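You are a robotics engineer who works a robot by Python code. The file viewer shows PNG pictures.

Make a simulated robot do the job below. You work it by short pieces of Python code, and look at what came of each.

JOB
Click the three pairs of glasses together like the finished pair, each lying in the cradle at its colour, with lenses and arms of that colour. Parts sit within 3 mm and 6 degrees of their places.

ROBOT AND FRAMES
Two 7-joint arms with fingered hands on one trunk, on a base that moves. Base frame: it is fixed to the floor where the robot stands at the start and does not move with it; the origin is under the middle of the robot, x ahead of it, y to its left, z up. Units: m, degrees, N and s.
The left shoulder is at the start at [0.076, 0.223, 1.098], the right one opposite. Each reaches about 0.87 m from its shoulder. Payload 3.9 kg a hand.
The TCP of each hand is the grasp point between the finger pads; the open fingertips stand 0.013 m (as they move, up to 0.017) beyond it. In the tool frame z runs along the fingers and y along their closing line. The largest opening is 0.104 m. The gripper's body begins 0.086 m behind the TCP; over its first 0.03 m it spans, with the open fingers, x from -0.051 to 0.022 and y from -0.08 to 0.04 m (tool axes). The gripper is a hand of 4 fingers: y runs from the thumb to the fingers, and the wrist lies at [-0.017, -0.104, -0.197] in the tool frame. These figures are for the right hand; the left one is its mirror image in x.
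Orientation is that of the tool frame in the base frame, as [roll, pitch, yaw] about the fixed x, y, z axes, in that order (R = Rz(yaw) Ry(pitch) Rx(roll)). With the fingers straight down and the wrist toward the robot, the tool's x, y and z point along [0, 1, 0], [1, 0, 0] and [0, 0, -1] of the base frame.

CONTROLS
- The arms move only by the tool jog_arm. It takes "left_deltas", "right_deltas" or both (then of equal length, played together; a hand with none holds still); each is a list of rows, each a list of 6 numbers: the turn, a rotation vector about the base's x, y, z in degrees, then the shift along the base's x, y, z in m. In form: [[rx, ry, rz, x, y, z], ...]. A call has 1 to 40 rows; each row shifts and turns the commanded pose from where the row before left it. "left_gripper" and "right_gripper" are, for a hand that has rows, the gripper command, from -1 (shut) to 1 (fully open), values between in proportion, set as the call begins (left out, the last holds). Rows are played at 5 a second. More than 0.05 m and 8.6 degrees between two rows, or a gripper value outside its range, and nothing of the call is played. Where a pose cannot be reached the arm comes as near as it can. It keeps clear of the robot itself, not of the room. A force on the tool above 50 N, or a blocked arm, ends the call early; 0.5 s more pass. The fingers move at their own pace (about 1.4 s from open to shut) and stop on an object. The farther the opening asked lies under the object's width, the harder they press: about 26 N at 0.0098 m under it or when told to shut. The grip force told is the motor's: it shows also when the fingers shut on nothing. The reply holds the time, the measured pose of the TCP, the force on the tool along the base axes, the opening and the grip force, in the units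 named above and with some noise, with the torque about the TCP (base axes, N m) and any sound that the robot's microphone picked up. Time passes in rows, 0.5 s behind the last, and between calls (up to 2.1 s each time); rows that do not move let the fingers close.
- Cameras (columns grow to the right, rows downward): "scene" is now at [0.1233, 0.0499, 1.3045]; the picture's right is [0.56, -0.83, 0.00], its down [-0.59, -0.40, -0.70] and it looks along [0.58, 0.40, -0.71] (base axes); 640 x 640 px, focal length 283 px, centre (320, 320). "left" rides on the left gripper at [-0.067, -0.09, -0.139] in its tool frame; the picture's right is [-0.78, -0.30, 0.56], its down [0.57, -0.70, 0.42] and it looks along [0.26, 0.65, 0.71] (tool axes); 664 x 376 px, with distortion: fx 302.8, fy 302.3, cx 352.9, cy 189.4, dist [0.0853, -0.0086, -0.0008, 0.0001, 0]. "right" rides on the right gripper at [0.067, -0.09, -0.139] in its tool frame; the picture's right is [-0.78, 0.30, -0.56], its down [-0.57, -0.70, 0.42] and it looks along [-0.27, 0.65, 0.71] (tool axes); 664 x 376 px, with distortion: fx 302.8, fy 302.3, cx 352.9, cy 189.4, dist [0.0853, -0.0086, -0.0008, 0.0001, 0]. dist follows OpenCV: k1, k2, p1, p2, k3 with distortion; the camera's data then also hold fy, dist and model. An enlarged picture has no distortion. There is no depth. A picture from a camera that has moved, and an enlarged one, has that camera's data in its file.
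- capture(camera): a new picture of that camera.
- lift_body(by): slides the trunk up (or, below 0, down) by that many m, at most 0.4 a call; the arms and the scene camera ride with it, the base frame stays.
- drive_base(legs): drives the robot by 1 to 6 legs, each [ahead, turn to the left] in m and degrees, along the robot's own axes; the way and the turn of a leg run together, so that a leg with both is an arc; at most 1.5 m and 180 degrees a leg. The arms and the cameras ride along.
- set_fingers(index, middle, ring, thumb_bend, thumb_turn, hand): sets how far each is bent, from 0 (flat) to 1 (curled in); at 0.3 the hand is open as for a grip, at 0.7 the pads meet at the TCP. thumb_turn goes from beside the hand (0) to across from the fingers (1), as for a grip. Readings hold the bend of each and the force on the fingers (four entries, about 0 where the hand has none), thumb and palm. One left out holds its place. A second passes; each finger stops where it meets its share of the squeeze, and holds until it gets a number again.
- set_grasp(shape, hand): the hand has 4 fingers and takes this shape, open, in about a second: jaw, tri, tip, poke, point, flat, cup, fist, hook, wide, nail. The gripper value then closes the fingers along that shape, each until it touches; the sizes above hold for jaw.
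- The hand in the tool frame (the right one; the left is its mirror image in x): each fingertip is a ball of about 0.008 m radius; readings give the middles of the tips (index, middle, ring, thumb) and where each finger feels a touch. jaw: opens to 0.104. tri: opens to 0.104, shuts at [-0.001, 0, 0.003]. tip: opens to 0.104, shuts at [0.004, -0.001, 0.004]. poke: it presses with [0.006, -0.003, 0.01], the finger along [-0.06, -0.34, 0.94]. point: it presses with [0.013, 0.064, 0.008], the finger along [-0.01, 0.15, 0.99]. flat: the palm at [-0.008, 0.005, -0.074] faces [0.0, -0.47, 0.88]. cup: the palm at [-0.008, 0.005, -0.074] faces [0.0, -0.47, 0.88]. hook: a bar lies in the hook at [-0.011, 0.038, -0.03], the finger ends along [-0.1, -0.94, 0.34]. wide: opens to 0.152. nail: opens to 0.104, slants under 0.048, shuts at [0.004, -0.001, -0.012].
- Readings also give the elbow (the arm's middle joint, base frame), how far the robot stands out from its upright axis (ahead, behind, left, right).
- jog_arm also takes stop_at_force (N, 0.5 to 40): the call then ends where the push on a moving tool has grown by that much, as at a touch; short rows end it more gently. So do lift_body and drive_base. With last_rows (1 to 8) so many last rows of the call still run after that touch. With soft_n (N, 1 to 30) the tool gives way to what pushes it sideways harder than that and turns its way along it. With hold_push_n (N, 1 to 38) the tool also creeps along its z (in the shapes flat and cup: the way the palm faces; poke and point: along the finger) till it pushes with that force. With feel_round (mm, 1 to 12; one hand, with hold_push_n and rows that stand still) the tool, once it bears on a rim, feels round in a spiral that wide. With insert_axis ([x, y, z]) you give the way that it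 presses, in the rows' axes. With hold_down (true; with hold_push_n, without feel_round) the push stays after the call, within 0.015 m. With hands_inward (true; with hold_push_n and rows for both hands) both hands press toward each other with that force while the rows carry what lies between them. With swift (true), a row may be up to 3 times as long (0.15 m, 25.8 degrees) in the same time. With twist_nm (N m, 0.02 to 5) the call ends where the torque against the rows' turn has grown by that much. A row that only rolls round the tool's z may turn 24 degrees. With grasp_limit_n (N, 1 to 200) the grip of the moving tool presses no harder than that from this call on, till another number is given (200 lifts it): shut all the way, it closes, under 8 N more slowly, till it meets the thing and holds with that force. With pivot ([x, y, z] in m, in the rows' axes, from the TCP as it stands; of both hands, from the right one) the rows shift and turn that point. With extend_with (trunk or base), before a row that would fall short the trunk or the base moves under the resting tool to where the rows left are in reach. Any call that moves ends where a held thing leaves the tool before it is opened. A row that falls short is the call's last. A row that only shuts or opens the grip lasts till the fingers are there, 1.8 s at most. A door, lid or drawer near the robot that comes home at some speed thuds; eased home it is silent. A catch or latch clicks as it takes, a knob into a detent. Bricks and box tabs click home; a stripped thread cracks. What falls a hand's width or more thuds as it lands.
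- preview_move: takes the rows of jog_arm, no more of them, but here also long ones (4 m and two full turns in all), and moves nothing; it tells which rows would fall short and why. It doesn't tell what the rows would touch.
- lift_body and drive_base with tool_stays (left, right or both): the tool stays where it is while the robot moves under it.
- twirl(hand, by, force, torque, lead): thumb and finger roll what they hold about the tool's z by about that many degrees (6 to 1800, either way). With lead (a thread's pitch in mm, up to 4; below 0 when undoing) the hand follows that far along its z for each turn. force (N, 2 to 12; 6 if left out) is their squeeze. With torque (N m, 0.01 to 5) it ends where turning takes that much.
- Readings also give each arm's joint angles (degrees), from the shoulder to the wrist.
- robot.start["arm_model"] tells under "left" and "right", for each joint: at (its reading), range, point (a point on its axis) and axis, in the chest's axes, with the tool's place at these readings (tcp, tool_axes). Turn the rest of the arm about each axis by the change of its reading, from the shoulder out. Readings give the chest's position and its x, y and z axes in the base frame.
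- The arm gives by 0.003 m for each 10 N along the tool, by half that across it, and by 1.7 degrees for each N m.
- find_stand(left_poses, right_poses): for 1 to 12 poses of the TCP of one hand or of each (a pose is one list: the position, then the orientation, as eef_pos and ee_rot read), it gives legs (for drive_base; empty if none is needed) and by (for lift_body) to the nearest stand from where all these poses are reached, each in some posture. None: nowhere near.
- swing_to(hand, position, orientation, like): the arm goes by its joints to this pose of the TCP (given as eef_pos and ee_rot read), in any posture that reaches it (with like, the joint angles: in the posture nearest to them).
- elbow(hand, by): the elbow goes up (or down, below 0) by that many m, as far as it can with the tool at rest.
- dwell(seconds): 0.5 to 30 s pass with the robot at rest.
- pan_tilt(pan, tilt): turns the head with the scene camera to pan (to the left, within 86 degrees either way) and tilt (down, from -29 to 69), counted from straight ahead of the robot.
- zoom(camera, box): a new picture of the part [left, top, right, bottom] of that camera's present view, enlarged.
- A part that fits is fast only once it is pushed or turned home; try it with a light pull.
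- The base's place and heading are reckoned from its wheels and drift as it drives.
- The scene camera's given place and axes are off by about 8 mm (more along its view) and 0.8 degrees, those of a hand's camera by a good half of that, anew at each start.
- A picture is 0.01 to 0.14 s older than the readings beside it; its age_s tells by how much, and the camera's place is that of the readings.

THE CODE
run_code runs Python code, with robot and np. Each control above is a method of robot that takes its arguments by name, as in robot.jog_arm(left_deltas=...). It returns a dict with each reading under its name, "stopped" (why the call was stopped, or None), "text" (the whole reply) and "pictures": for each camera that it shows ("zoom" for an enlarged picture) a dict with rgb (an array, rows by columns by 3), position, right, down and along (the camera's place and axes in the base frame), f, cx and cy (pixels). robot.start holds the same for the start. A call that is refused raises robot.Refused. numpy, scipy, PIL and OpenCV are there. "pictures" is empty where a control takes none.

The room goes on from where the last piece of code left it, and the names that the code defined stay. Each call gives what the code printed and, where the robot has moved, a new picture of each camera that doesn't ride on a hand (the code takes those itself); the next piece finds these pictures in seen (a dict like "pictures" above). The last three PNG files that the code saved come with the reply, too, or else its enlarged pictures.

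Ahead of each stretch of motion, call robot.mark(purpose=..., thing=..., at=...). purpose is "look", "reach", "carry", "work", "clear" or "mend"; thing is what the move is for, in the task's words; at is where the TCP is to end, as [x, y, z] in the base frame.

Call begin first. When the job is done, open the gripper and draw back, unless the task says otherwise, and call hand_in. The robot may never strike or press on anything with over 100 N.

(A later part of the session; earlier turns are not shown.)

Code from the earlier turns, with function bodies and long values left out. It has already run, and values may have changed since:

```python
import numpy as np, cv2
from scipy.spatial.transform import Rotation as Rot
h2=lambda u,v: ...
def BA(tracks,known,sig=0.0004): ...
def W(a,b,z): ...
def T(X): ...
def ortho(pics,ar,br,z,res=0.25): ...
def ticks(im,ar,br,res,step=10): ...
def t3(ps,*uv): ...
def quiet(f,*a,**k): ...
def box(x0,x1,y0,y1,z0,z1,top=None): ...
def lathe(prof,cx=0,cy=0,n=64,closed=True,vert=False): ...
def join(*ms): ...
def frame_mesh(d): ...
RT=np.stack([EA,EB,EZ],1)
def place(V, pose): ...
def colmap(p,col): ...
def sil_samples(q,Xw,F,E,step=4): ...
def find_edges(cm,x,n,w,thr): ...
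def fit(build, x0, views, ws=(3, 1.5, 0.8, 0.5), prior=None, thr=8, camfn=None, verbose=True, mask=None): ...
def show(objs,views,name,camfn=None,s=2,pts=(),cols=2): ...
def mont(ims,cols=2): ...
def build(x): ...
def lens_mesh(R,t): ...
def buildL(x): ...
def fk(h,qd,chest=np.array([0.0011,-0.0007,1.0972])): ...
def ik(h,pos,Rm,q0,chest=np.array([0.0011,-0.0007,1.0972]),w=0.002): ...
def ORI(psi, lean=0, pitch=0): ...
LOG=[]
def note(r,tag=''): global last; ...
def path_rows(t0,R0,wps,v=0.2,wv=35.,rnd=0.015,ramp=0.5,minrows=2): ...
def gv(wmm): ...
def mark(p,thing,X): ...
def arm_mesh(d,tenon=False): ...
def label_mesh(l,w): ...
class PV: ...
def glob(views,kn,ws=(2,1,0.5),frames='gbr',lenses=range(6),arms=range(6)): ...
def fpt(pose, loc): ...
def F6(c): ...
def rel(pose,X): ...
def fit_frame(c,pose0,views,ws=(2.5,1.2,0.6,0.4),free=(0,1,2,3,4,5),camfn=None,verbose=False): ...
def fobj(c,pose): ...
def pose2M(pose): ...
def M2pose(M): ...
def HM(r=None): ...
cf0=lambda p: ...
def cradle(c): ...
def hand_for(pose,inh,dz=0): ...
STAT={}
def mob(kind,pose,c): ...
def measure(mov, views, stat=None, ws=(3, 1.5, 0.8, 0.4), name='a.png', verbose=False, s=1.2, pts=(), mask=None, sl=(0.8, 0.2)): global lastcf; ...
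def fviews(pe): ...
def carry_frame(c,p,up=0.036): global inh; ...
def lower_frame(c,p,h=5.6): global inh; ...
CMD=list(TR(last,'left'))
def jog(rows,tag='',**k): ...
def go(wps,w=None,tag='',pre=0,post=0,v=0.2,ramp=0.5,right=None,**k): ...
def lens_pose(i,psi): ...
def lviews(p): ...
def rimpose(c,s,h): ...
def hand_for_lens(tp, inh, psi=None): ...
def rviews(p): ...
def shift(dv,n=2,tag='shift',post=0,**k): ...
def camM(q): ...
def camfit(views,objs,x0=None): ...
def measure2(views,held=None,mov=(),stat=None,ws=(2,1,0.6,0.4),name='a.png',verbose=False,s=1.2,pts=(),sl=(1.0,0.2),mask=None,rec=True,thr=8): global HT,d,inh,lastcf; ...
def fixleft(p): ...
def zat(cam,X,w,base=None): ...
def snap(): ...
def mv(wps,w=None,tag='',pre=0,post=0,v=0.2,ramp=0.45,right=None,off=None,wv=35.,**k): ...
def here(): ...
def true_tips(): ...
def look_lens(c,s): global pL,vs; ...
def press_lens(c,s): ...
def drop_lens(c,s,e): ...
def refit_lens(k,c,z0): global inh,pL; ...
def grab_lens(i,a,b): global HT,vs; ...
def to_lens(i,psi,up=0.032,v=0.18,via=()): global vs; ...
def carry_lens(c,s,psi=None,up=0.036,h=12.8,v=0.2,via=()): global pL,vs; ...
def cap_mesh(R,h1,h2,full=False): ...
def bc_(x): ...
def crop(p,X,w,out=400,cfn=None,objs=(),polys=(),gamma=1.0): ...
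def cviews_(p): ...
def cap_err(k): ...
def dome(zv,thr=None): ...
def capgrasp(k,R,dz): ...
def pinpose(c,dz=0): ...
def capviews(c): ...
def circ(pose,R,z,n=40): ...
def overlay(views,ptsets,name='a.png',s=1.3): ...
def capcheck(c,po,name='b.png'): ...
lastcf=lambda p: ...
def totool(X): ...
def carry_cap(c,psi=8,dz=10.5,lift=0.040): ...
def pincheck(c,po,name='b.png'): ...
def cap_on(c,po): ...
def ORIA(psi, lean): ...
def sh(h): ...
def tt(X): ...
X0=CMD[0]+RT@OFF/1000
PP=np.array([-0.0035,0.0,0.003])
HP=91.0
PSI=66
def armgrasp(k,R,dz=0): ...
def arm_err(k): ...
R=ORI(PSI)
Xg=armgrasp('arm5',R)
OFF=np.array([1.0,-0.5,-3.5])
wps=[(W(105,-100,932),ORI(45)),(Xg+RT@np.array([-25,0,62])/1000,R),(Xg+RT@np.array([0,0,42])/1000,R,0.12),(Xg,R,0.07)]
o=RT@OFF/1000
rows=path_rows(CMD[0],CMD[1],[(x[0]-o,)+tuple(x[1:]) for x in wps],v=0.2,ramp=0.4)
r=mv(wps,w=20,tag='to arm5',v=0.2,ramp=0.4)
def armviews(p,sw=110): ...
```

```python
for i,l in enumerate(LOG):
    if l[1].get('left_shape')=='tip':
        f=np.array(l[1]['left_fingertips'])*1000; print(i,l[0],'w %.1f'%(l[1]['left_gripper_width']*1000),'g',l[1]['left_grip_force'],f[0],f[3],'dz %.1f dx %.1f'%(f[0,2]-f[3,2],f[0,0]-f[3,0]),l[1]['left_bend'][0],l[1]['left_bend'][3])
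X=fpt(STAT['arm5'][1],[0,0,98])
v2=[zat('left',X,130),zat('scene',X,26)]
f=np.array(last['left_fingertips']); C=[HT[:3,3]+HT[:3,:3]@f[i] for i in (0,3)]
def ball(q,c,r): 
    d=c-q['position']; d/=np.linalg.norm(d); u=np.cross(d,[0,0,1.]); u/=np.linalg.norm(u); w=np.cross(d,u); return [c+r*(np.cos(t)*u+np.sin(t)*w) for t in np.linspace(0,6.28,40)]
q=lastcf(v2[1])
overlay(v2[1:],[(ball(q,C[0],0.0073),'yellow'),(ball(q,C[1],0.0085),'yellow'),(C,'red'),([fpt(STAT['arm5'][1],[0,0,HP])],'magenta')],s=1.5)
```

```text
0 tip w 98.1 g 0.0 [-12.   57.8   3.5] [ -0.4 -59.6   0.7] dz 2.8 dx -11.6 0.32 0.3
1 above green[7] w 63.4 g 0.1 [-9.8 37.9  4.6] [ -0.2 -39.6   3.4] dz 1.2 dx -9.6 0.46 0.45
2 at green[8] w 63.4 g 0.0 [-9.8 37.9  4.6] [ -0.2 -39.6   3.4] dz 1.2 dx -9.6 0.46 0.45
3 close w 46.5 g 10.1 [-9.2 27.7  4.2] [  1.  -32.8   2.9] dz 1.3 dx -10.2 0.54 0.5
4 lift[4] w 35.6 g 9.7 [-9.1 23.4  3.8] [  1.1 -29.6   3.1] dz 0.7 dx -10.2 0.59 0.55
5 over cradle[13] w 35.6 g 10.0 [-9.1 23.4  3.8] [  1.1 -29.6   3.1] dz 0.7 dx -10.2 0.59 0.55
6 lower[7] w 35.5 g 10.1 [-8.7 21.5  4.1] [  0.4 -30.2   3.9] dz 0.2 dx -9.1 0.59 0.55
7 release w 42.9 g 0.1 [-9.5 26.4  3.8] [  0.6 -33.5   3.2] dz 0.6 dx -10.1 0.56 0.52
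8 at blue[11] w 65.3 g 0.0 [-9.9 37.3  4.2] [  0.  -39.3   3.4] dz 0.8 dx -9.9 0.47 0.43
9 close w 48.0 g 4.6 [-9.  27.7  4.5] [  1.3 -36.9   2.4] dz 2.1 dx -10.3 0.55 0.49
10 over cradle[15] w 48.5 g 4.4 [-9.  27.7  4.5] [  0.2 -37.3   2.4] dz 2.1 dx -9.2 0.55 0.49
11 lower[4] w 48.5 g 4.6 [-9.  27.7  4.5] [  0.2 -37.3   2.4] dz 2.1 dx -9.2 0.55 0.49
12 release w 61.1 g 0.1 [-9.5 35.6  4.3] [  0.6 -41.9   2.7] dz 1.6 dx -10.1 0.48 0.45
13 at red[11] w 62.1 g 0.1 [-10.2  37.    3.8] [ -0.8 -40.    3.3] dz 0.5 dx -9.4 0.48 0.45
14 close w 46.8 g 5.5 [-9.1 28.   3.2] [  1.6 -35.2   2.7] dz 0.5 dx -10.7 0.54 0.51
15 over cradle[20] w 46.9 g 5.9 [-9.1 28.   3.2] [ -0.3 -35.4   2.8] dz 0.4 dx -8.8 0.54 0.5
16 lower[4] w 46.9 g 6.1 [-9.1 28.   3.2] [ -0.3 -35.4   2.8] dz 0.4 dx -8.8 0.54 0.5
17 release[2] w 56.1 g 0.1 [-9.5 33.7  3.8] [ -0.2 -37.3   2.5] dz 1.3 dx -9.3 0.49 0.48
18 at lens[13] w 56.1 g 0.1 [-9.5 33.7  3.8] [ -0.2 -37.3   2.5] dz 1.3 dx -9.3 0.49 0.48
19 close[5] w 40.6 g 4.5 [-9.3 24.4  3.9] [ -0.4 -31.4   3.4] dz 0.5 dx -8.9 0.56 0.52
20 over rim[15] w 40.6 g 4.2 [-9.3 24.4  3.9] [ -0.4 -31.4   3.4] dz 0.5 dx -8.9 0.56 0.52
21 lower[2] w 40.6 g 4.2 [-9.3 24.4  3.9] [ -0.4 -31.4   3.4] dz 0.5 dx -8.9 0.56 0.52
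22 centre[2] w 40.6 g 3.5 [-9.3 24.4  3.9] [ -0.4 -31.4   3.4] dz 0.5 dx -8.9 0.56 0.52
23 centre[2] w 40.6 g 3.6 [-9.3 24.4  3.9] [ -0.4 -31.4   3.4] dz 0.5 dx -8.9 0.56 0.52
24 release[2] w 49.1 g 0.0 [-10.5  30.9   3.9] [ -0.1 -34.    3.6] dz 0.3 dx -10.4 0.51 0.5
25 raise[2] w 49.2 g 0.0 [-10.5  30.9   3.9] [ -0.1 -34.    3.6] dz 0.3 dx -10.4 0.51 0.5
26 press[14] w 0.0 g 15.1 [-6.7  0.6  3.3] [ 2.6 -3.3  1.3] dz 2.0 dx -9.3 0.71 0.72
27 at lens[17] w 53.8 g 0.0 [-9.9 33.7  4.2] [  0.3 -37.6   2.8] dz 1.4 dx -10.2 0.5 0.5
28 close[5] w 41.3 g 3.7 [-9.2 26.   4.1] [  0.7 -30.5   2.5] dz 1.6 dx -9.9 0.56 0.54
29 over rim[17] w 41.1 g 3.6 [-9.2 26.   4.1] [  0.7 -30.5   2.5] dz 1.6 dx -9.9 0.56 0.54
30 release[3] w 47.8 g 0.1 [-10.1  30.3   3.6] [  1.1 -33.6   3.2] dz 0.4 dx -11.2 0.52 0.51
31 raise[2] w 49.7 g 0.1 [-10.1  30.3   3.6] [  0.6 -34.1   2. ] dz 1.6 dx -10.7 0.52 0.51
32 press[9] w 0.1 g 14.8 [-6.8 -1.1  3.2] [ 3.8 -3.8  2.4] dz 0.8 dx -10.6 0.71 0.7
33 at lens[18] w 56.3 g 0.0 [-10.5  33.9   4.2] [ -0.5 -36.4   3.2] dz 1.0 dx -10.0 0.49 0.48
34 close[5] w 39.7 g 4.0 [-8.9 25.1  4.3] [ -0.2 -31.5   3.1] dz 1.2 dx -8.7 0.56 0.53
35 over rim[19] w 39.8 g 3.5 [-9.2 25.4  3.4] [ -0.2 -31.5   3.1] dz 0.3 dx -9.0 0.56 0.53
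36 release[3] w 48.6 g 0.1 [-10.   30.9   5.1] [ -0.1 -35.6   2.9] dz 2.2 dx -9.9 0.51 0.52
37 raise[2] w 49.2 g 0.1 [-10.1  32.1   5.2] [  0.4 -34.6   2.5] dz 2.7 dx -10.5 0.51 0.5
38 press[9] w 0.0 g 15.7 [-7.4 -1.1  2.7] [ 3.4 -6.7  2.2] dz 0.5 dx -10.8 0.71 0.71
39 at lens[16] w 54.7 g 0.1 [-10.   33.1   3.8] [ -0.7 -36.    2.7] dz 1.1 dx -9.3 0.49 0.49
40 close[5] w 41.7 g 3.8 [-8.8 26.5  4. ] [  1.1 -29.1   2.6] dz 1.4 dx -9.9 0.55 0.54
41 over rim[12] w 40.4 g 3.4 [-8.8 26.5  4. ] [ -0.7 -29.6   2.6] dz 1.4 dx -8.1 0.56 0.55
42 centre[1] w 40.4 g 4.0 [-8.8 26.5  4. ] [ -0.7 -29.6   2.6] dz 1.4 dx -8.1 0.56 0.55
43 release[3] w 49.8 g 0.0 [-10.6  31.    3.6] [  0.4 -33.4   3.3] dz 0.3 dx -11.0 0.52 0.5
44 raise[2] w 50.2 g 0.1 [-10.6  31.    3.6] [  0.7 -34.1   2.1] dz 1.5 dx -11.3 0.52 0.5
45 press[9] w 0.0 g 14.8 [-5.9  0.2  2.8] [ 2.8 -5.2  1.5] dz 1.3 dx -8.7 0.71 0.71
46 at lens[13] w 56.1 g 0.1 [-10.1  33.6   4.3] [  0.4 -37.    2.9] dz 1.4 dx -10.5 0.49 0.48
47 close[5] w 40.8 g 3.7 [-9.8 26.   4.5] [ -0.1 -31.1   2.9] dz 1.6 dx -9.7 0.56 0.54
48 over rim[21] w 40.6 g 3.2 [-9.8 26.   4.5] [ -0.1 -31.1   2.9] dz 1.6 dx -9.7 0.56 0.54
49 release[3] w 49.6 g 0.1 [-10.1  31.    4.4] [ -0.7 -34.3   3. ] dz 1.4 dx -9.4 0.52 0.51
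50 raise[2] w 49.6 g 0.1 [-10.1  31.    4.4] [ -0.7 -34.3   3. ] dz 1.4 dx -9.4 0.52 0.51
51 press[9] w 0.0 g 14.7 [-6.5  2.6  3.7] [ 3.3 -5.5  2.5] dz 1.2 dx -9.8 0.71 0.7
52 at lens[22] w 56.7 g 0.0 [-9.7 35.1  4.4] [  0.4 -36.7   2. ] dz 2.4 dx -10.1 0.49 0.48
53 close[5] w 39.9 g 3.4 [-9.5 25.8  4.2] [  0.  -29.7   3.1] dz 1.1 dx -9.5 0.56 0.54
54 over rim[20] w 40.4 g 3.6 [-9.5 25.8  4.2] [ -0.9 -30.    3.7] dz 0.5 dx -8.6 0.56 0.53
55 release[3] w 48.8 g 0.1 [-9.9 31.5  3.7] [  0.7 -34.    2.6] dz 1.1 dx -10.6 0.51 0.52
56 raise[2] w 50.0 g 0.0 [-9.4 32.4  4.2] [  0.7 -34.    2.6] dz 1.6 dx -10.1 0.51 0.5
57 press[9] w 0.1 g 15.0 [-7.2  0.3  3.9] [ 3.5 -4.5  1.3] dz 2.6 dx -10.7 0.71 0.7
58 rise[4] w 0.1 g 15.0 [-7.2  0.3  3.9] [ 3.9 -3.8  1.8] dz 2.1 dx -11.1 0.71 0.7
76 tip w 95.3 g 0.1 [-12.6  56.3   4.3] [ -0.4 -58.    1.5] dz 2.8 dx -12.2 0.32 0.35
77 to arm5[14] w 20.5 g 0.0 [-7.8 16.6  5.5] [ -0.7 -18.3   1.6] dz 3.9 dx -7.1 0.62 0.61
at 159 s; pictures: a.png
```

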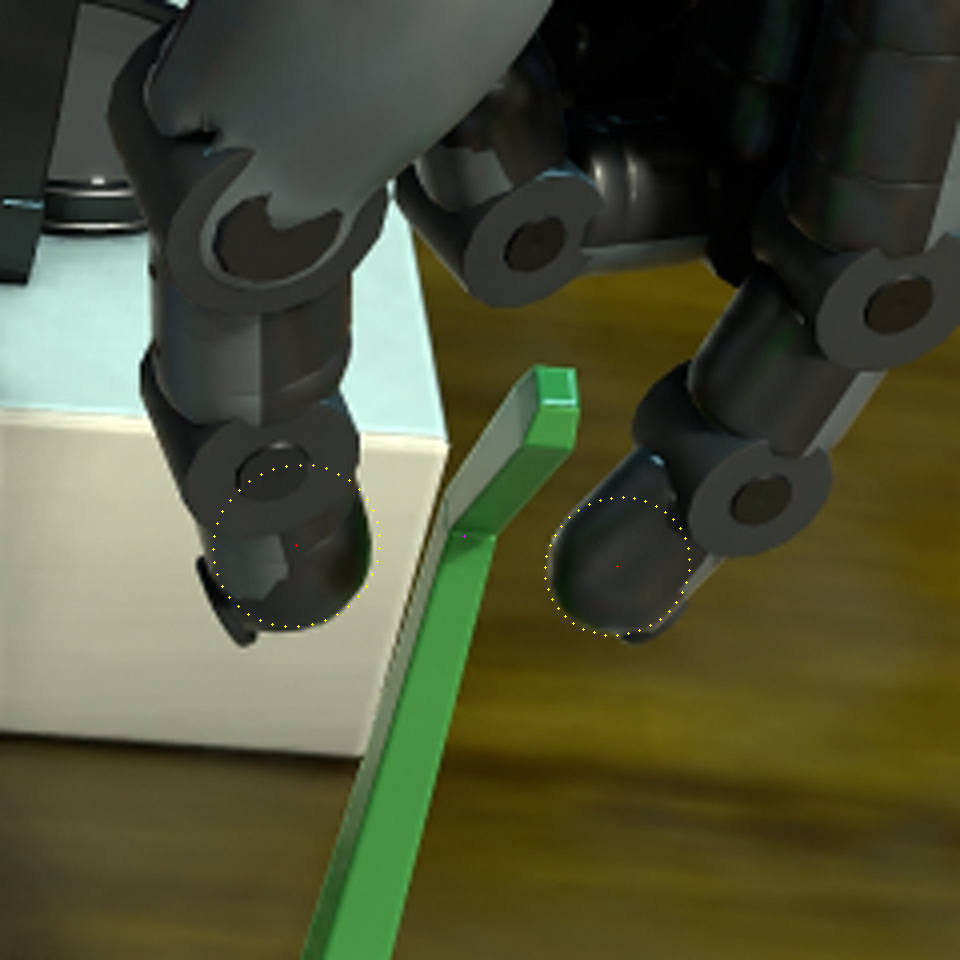

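```python
PP=np.array([-0.0033,-0.0005,0.003]); PSI=64
def ORIG(psi=PSI,roll=-4,lean=0): return RT@Rot.from_euler('xy',[roll,lean],degrees=True).as_matrix()@RT.T@ORI(psi)
def correct(Xt,Rt,n=2,tag='correct',post=0,**k):
    # move the true hand pose HT to (Xt,Rt)
    dX=Xt-HT[:3,3]; dR=np.degrees(Rot.from_matrix(Rt@HT[:3,:3].T).as_rotvec())
    print('correct',np.round(RT.T@dX*1000,2),np.round(RT.T@dR,2))
    return jog([[*map(float,dR/n),*map(float,dX/n)] for _ in range(n)]+[[0.]*6]*post,tag,**k)
R=ORIG(); Xg=armgrasp('arm5',R)
mark('reach','green arm',Xg)
r=correct(Xg,R)
r=jog([[0.]*6]*3,'pinch',left_gripper=-1,grasp_limit_n=10)
print(r['left_fingertips'])
snap()
measure2(armviews(STAT['arm5'][1],80),mov=[('arm5',[0.5,0.5,0.3,1,1,4])],ws=(2.5,1.2,0.6),s=1.1)
print(arm_err('arm5'))
def tipsrel(p):
    f=np.array(last['left_fingertips']); return [np.round(rel(p,HT[:3,3]+HT[:3,:3]@f[i]),1) for i in (0,3)]
print(tipsrel(STAT['arm5'][1]))
```

```text
correct [ 2.3  -0.57 -0.25] [-4.02 -0.26  1.77]
correct[2] t=159.9 stop: None | tcp [ 231.5 -198.3  871.9] [176.2, 1.2, 50.2] F [1.0, 1.0, 0.4] w 20.5 grip 0.1 ff [0.0, 0.0, 0.0, 0.0, 0.0, 0.1]
    {"left joints allow a turn about the tool's z of": [20.0, -120.0]}
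    meas-cmd [-0.32 -1.34 -4.89]
pinch[3] t=161.7 stop: None | tcp [ 231.6 -198.4  872.2] [176.2, 1.2, 50.2] F [0.0, -0.1, 0.2] w 1.1 grip 9.5 ff [8.9, 0.0, 0.1, 0.1, 8.9, 0.0]
    {'left_mean force': [0.05, -0.05, 0.18], 'left_touch': [[-0.0055, 0.0016, 0.0036], None, None, [-0.0021, -0.0045, 0.0026]], "left joints allow a turn about the tool's z of": [20.0, -120.0]}
    meas-cmd [-0.23 -1.38 -4.59]
[[-0.0072, 0.0046, 0.0037], [0.0109, -0.0031, -0.0529], [0.03, -0.0073, -0.0611], [0.0009, -0.0089, 0.0019]]
true-read [-0.41  0.37  0.49] true-cam [-0.41  0.37  0.49] true-cmd [-0.64 -1.01 -4.1 ] rot [-0.08 -0.13  0.32]
arm5 [ 226.89 -198.23  779.61   -0.2     1.06   -5.5 ] moved [ 0.18 -0.17  0.24 -0.42  0.38 -5.09]
[-0.5772 -1.1469 -0.8475]
[array([-1.1, -7.6, 89.8]), array([-1.3,  8.2, 90.6])]
at 162 s; pictures: scene, a.png
```

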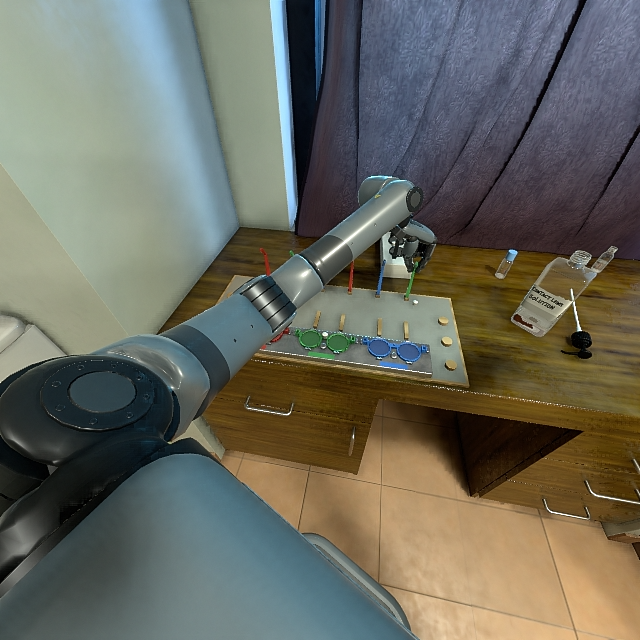

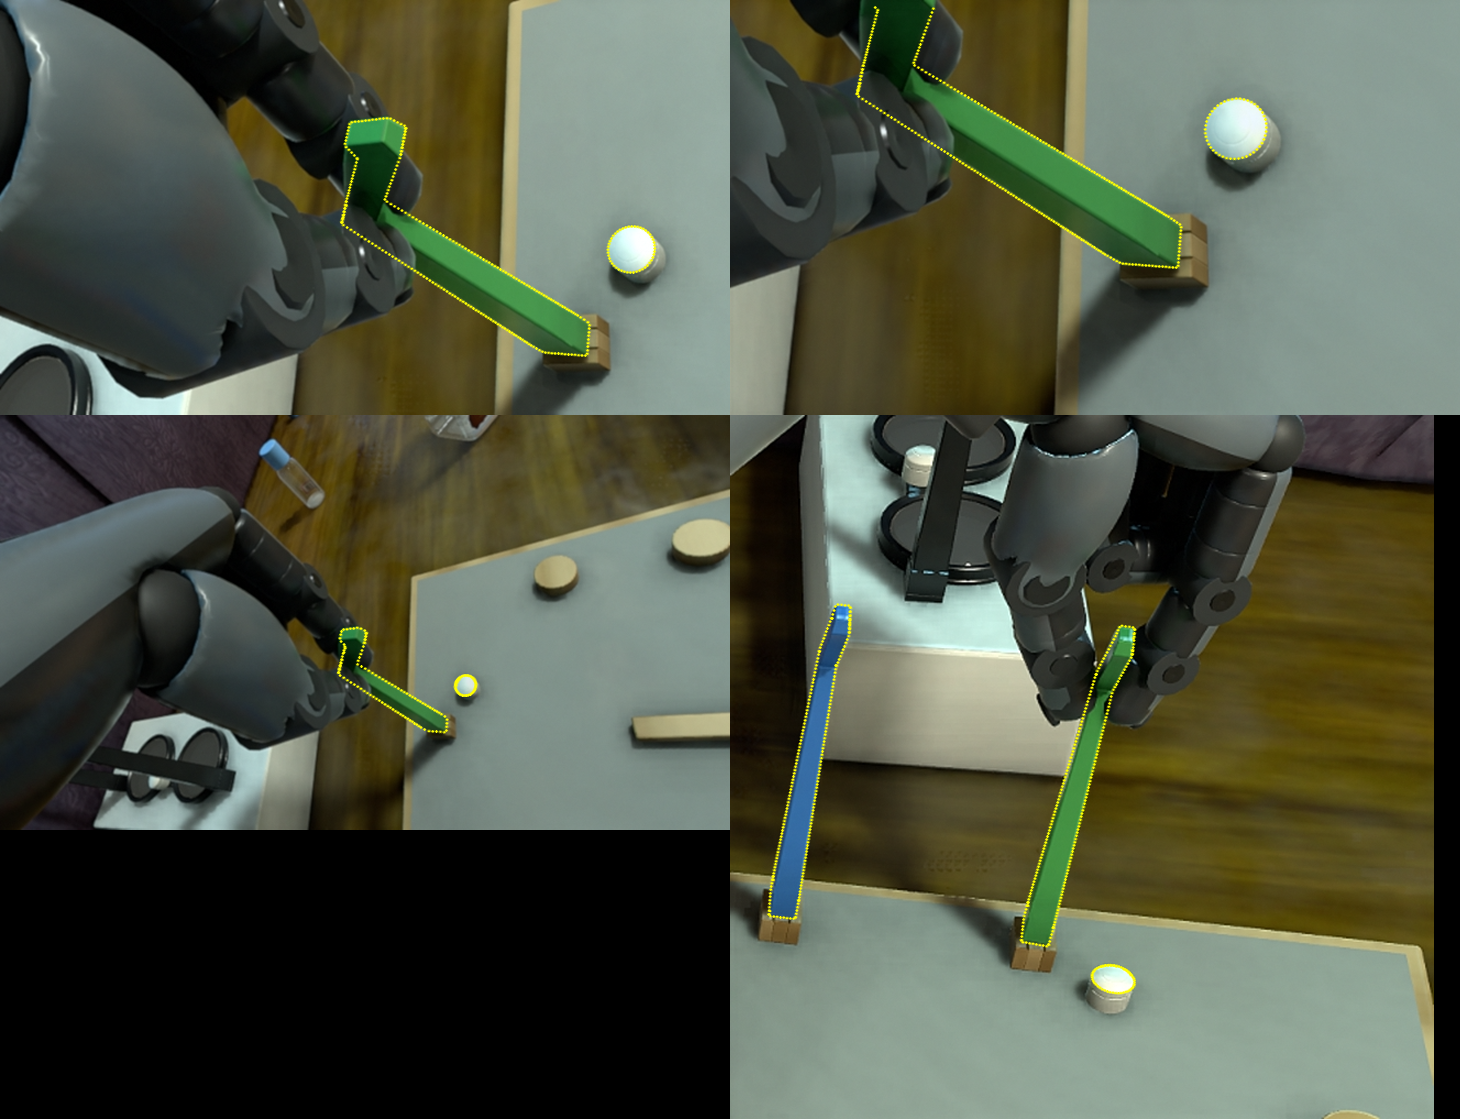

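```python
inh=np.linalg.inv(HT)@pose2M(STAT['arm5'][1]); inh0=inh.copy(); STAT.pop('arm5'); print(np.round(inh,4))
OFF=T(HT[:3,3])-T(CMD[0])
X0=HT[:3,3].copy()
mark('carry','green arm',W(30,67,892))
r=mv([(X0+np.array([0,0,0.014]),CMD[1],0.035),(X0+RT@np.array([-4,0,40])/1000,CMD[1],0.09)],tag='pull out',v=0.1,ramp=0.3)
print(r['left_fingertips'])
snap()
def heldviews(sw=80): 
    p=M2pose(HM()@inh); return [zat('left',fpt(p,[0,0,95]),260),zat('left',fpt(p,[0,0,15]),150),zat('left',fpt(p,[-60,0,0]),600),zat('scene',fpt(p,[0,0,55]),sw)]
po=measure2(heldviews(),held=('arm',inh,'g',[1,1,1,3,3,3]),ws=(4,2,1,0.6),s=1.1)
v2=[zat('left',fpt(po,[0,0,-2]),45),zat('scene',fpt(po,[0,0,-2]),14)]
def boxpts(p,a,b,z0,z1): 
    P=[]
    for t in np.linspace(-1,1,7):
        for z in (z0,z1): P+=[fpt(p,[a*t,b,z]),fpt(p,[a*t,-b,z]),fpt(p,[a,b*t,z]),fpt(p,[-a,b*t,z])]
    return P
overlay(v2,[(boxpts(po,4,2,0,-8),'yellow')],'b.png')
```

```text
[[ 0.8523  0.5229 -0.0063 -0.0017]
 [ 0.5219 -0.8498  0.0743 -0.008 ]
 [ 0.0335 -0.0667 -0.9972  0.0928]
 [ 0.      0.      0.      1.    ]]
pull out[5] t=163.0 stop: None | tcp [ 229.8 -197.   911.5] [176.3, 1.6, 50.2] F [-0.5, 0.2, -1.0] w 0.2 grip 10.0 ff [9.5, 0.0, 0.0, 0.0, 9.4, 0.0]
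    {'left_touch': [[-0.0058, 0.0009, 0.0038], None, None, [-0.0022, -0.0042, 0.0024]], "left joints allow a turn about the tool's z of": [30.0, -120.0]}
    meas-cmd [ 1.97 -0.02 -5.29]
    read-target [ 2.61  0.99 -1.19] elbow [ -97.   83. 1002.] chest z 1.0971 [57.1, 31.2, -17.9, 65.1, 59.1, -75.3, -18.9]
[[-0.0072, 0.0046, 0.0037], [0.0112, -0.0027, -0.057], [0.0301, -0.0052, -0.0638], [0.0015, -0.0094, 0.0034]]
true-read [-1.53 -0.77  0.93] true-cam [-1.53 -0.77  0.93] true-cmd [ 0.44 -0.78 -4.35] rot [-0.24  0.29  0.19]
held [ 223.27 -197.84  819.44   -0.02    1.39   -5.53] in-hand change [-0.07  0.43  0.05  0.38 -0.07  0.1 ]
at 163 s; pictures: scene, a.png, b.png
```

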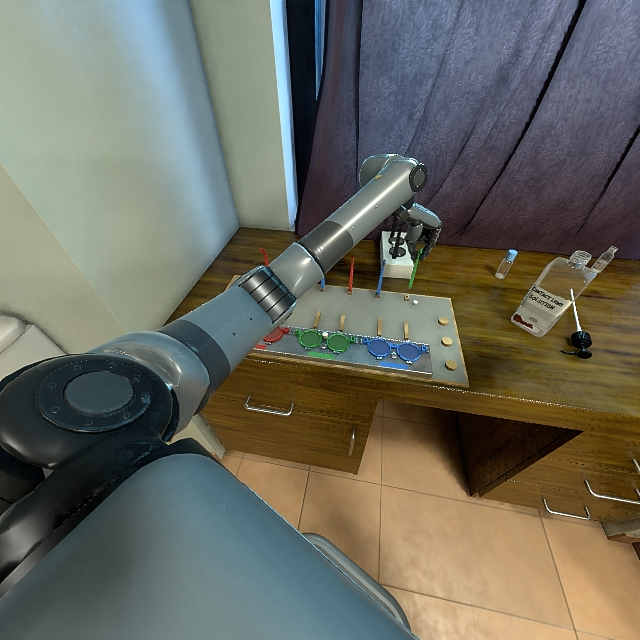

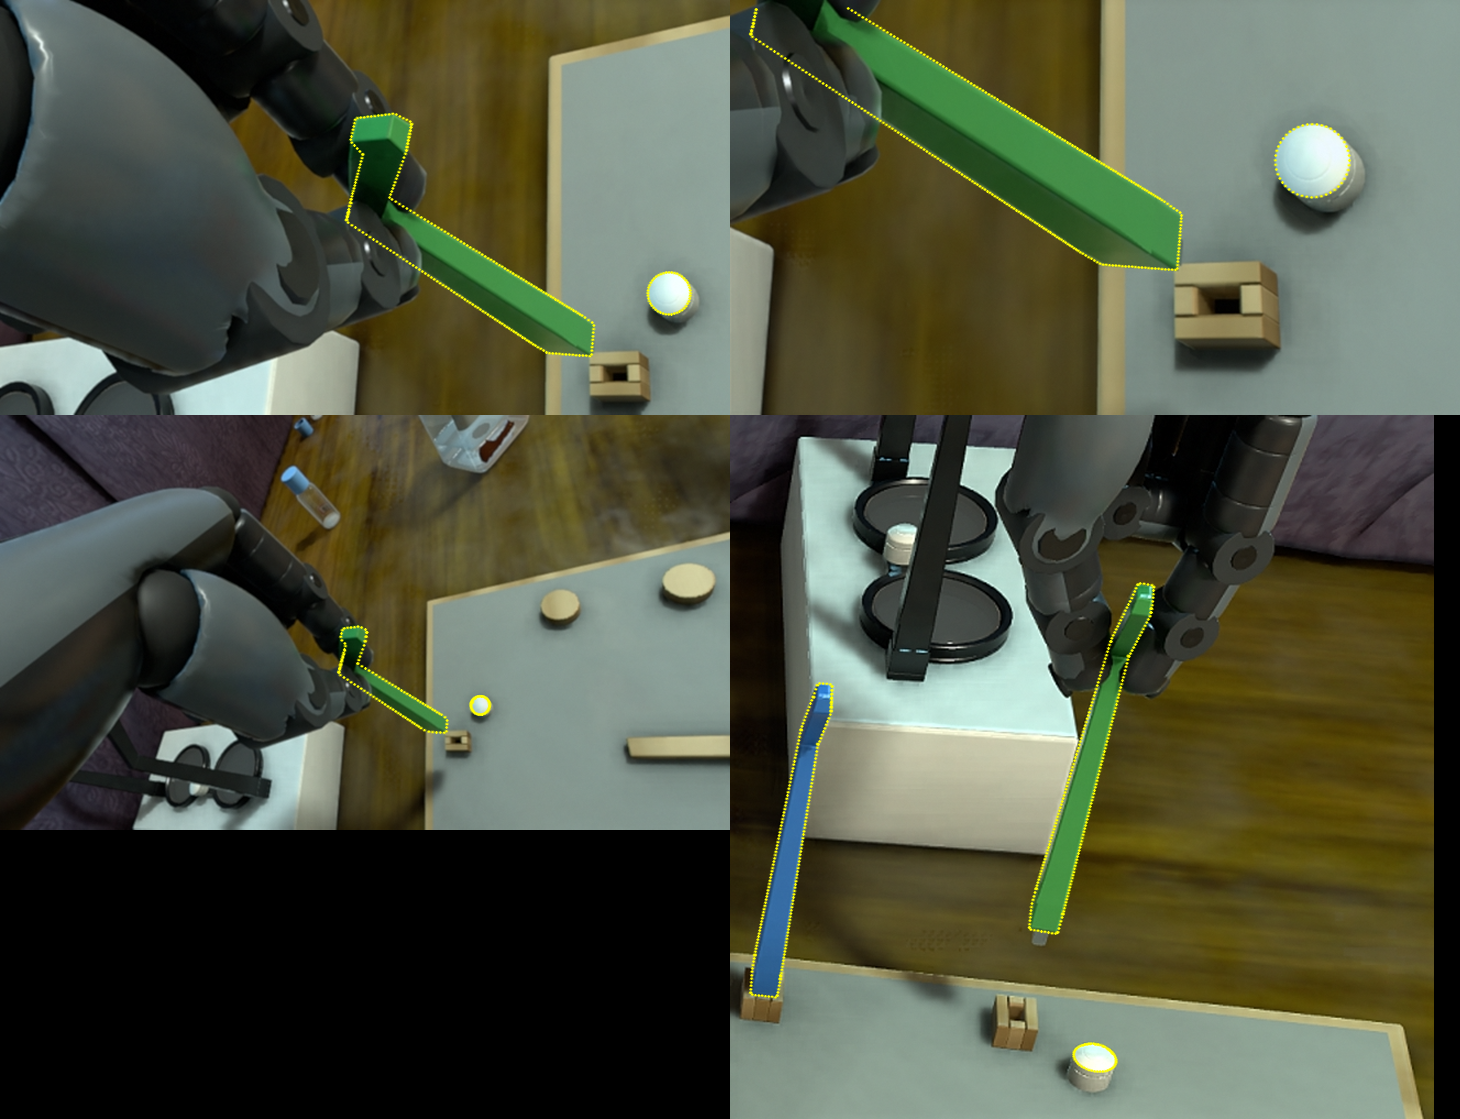

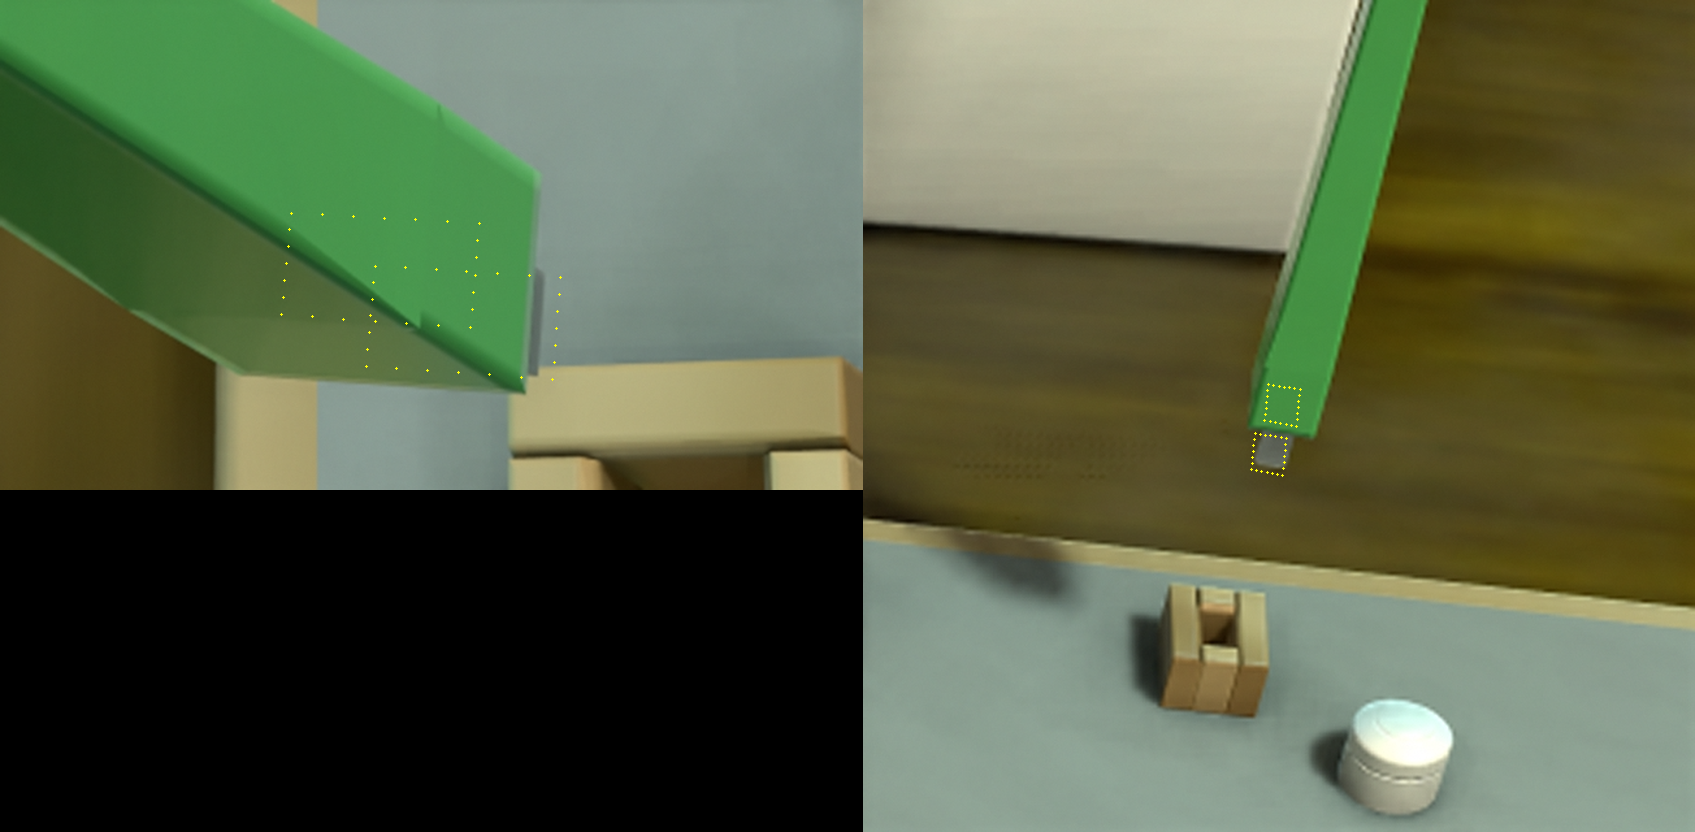

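```python
def sockpose(c,side,dz=0):
    f=STAT['frame'+c][1]; return np.r_[T(fpt(f,[11.93,66.4*side,11.4+dz])),0,0,f[5]]
def carry_arm(c,side,vias,dz=13,v=0.2):
    Xh,Rh=hand_for(sockpose(c,side,dz),inh)
    mark('carry',{'r':'red','g':'green','b':'blue'}[c]+' arm',Xh-np.array([0,0,dz/1000]))
    wps=[(W(*p),Rh) for p in vias]+[(Xh+RT@np.array([14,0,12])/1000,Rh),(Xh,Rh,0.06)]
    r=mv(wps,tag='arm over socket',v=v,ramp=0.45); print(r['left_fingertips']); snap(); return r
def sockviews(c,side):
    p=M2pose(HM()@inh); S=fpt(sockpose(c,side),[0,0,6])
    return [zat('left',fpt(p,[0,0,95]),260),zat('left',S,130),zat('left',fpt(STAT['frame'+c][1],[0,33*side,6]),330),zat('scene',fpt(p,[0,0,50]),100),zat('scene',S,36)]
def sockcheck(c,side,po,name='b.png'):
    sp=sockpose(c,side); S=fpt(sp,[0,0,4]); v2=[zat('left',S,50),zat('scene',S,18)]
    overlay(v2,[(boxpts(po,3.5,2,-7.8,-7.8),'yellow'),(boxpts(po,6.1,4.15,0,0),'magenta'),(boxpts(sp,4.3,2.3,0,0),'cyan'),(boxpts(sp,6.5,5,0,0),'white')],name)
def sockerr(c,side,po):
    sp=sockpose(c,side); e=rel(sp,fpt(po,[0,0,-7.8])); print('tenon end vs socket mouth',np.round(e,2),'tilt,yaw',np.round(po[3:]-sp[3:],2)); return e
OFF=np.array([0.8,-0.8,-4.0])
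Xh,Rh=hand_for(sockpose('g',1,13),inh); print(T(Xh))
r=carry_arm('g',1,[(150,-150,918)])
po=measure2(sockviews('g',1),held=('arm',inh,'g',[1,1,1,2,2,2]),mov=[('frameg',[0.5,0.5,0.1,0.05,0.05,0.5])],ws=(3,1.5,1,0.6),s=1.0)
e=sockerr('g',1,po); sockcheck('g',1,po)
```

```text
[ 31.2856  67.9786 904.6965]
arm over socket[13] t=165.8 stop: None | tcp [ 33.1  69.2 904.2] [175.4, 0.5, 56.1] F [0.7, 0.8, -0.2] w 0.1 grip 9.2 ff [9.9, 0.0, 0.0, 0.1, 10.0, 0.0]
    {'left_touch': [[-0.0049, 0.0006, 0.0039], None, None, [-0.003, -0.0036, 0.0027]], "left joints allow a turn about the tool's z of": [180.0, -90.0]}
    meas-cmd [ 2.63  0.43 -4.5 ]
    read-target [ 1.83  1.23 -0.5 ] elbow [-285.  297.  894.] chest z 1.0971 [-3.4, 43.6, 23.9, 130.3, 70.4, -89.7, -13.4]
[[-0.0072, 0.0046, 0.0037], [0.0112, -0.0027, -0.057], [0.0301, -0.0042, -0.0634], [0.0001, -0.0089, 0.0033]]
true-read [-1.19 -1.38  0.49] true-cam [-1.19 -1.38  0.49] true-cmd [ 1.44 -0.96 -4.  ] rot [-0.11 -0.21  0.26]
frameg [ 16.97   1.02 786.95   0.05  -0.16   0.03] moved [ 0.14 -0.07 -0.13 -0.03 -0.01 -0.07]
held [ 28.97  66.46 812.15  -0.66  -0.16   2.23] in-hand change [-0.61 -0.67  0.56 -0.55  0.03  1.88]
tenon end vs socket mouth [ 0.16 -1.04  5.91] tilt,yaw [-0.66 -0.16  2.2 ]
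at 166 s; pictures: scene, a.png, b.png
```

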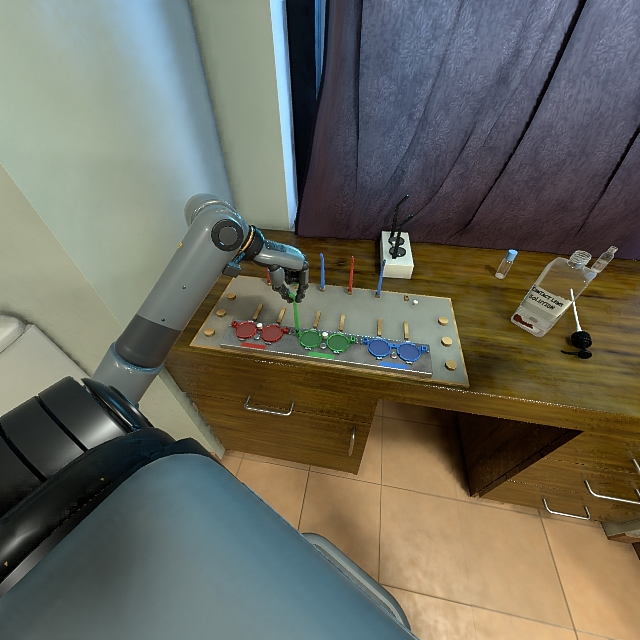

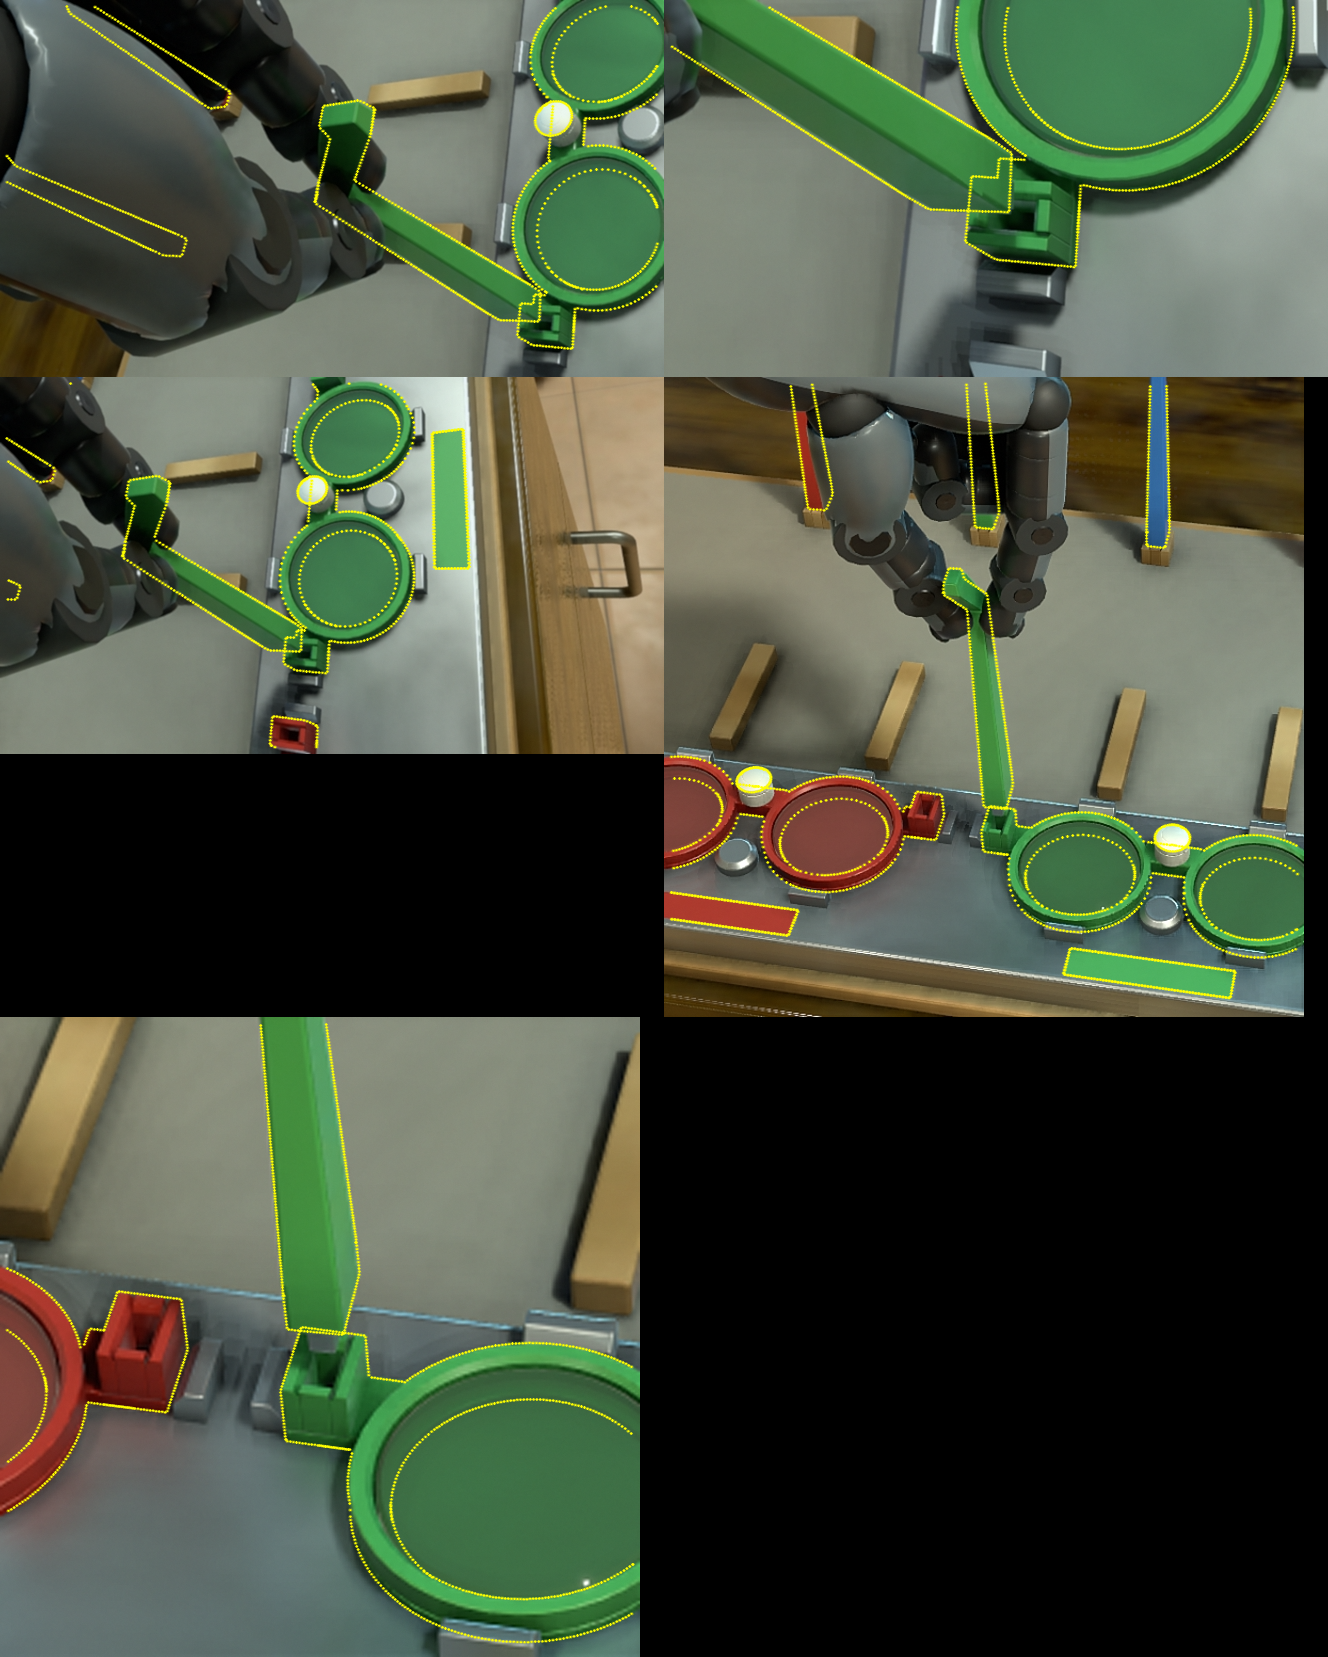

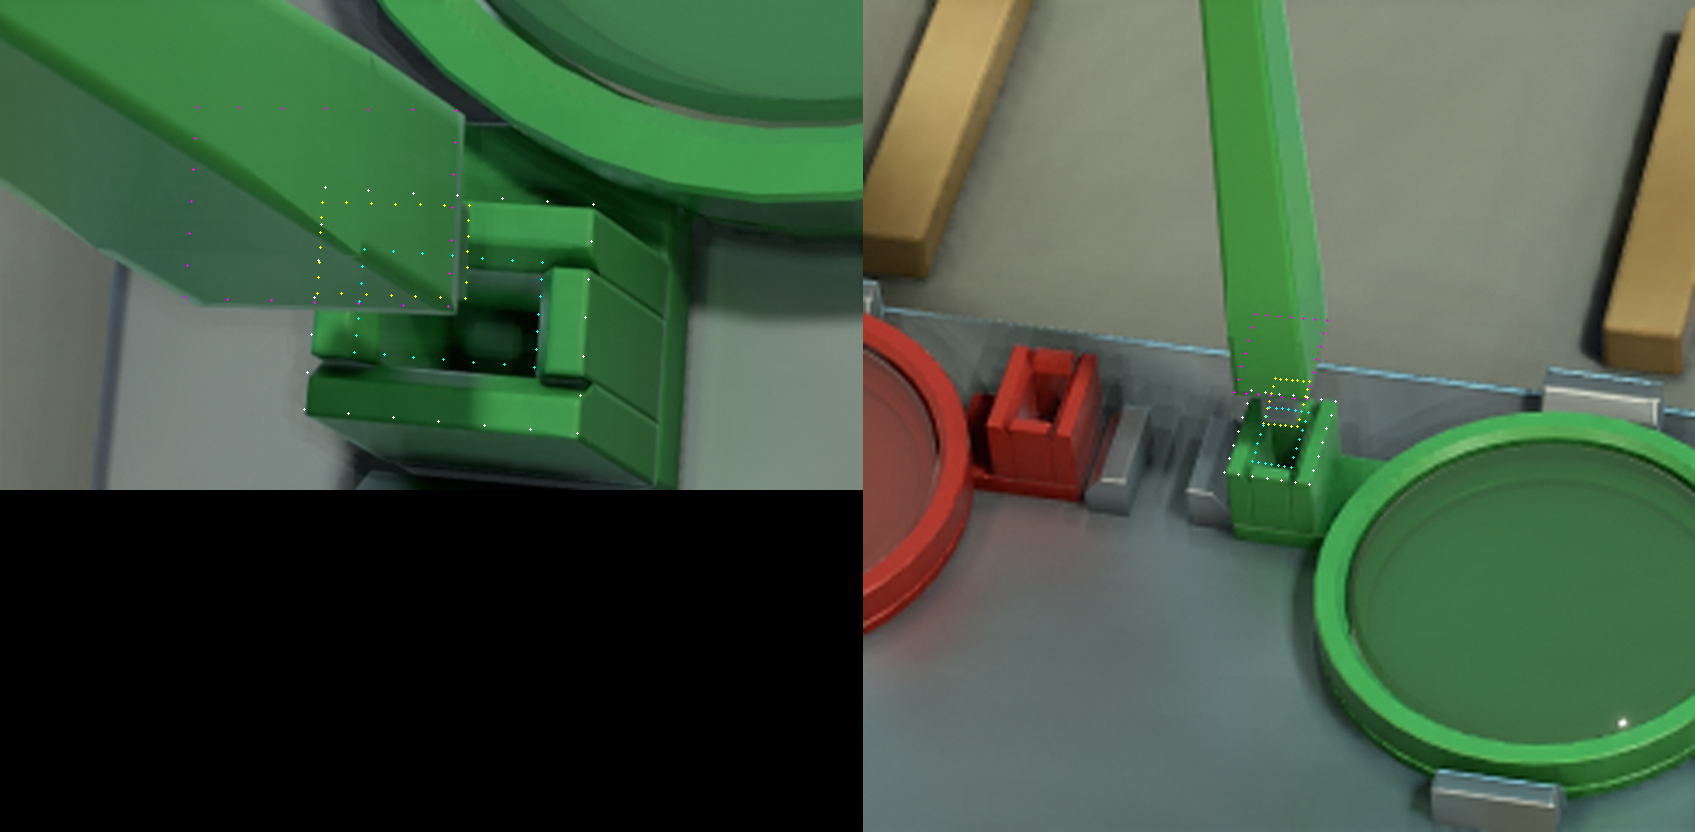

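```python
def insert(c,side,po,extra=3.0,F=11):
    dz=rel(sockpose(c,side),fpt(po,[0,0,0]))[2]; d1=min(2.5,max(0.5,dz-7.8-2.5))
    Xt,Rt=hand_for(sockpose(c,side,dz-d1),inh)
    dX=Xt-HT[:3,3]; dR=np.degrees(Rot.from_matrix(Rt@HT[:3,:3].T).as_rotvec()); print('correct',np.round(RT.T@dX*1000,2),np.round(RT.T@dR,2))
    D=dz-d1+extra; f=np.array([2,2.5,3,3,2.5,2.]); f=f/f.sum()*D
    rows=[[*map(float,dR/2),*map(float,dX/2)]]*2+[[0,0,0,0,0,-x/1000] for x in f]
    mark('work',{'r':'red','g':'green','b':'blue'}[c]+' arm',hand_for(sockpose(c,side),inh)[0])
    r=jog(rows,'insert',stop_at_force=F); print(r['left_fingertips']); snap()
    po=measure2(sockviews(c,side),held=('arm',inh,c,[1,1,2,2,2,2]),mov=[('frame'+c,[0.5,0.5,0.1,0.05,0.05,0.5])],ws=(3,1.5,1,0.6),s=1.0)
    print('shoulder vs socket top',np.round(rel(sockpose(c,side),fpt(po,[0,0,0])),2),np.round(po[3:]-sockpose(c,side)[3:],2)); sockcheck(c,side,po)
    return po
po=insert('g',1,po)
```

```text
correct [ 0.15 -0.24 -2.5 ] [ 0.66  0.18 -2.2 ]
insert[8] t=167.7 stop: None | tcp [ 32.6  66.6 891. ] [175.8, 0.2, 53.7] F [0.6, 0.5, 6.6] w 0.1 grip 9.8 ff [10.7, 0.0, 0.0, 0.1, 11.2, 0.0]
    {'left_touch': [[-0.0044, 0.0017, 0.0034], None, None, [-0.0029, -0.0043, 0.0031]], "left joints allow a turn about the tool's z of": [180.0, -90.0], 'heard': 'snap'}
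    meas-cmd [ 1.95 -1.95 -0.98]
[[-0.0072, 0.0046, 0.0037], [0.0112, -0.0027, -0.057], [0.0301, -0.0042, -0.0634], [0.0001, -0.0089, 0.0033]]
true-read [-0.96  0.2  -0.19] true-cam [-0.96  0.2  -0.19] true-cmd [ 0.99 -1.75 -1.17] rot [-0.1  -0.29  0.15]
frameg [ 17.     0.99 786.87   0.02  -0.17   0.09] moved [ 0.04 -0.03 -0.08 -0.03 -0.01  0.06]
held [ 28.88  67.31 799.23   0.28  -0.38   0.36] in-hand change [ 0.4   0.67  0.96  0.26 -0.3   0.45]
shoulder vs socket top [ 0.08 -0.09  0.9 ] [ 0.28 -0.38  0.28]
at 168 s; pictures: scene, a.png, b.png
```

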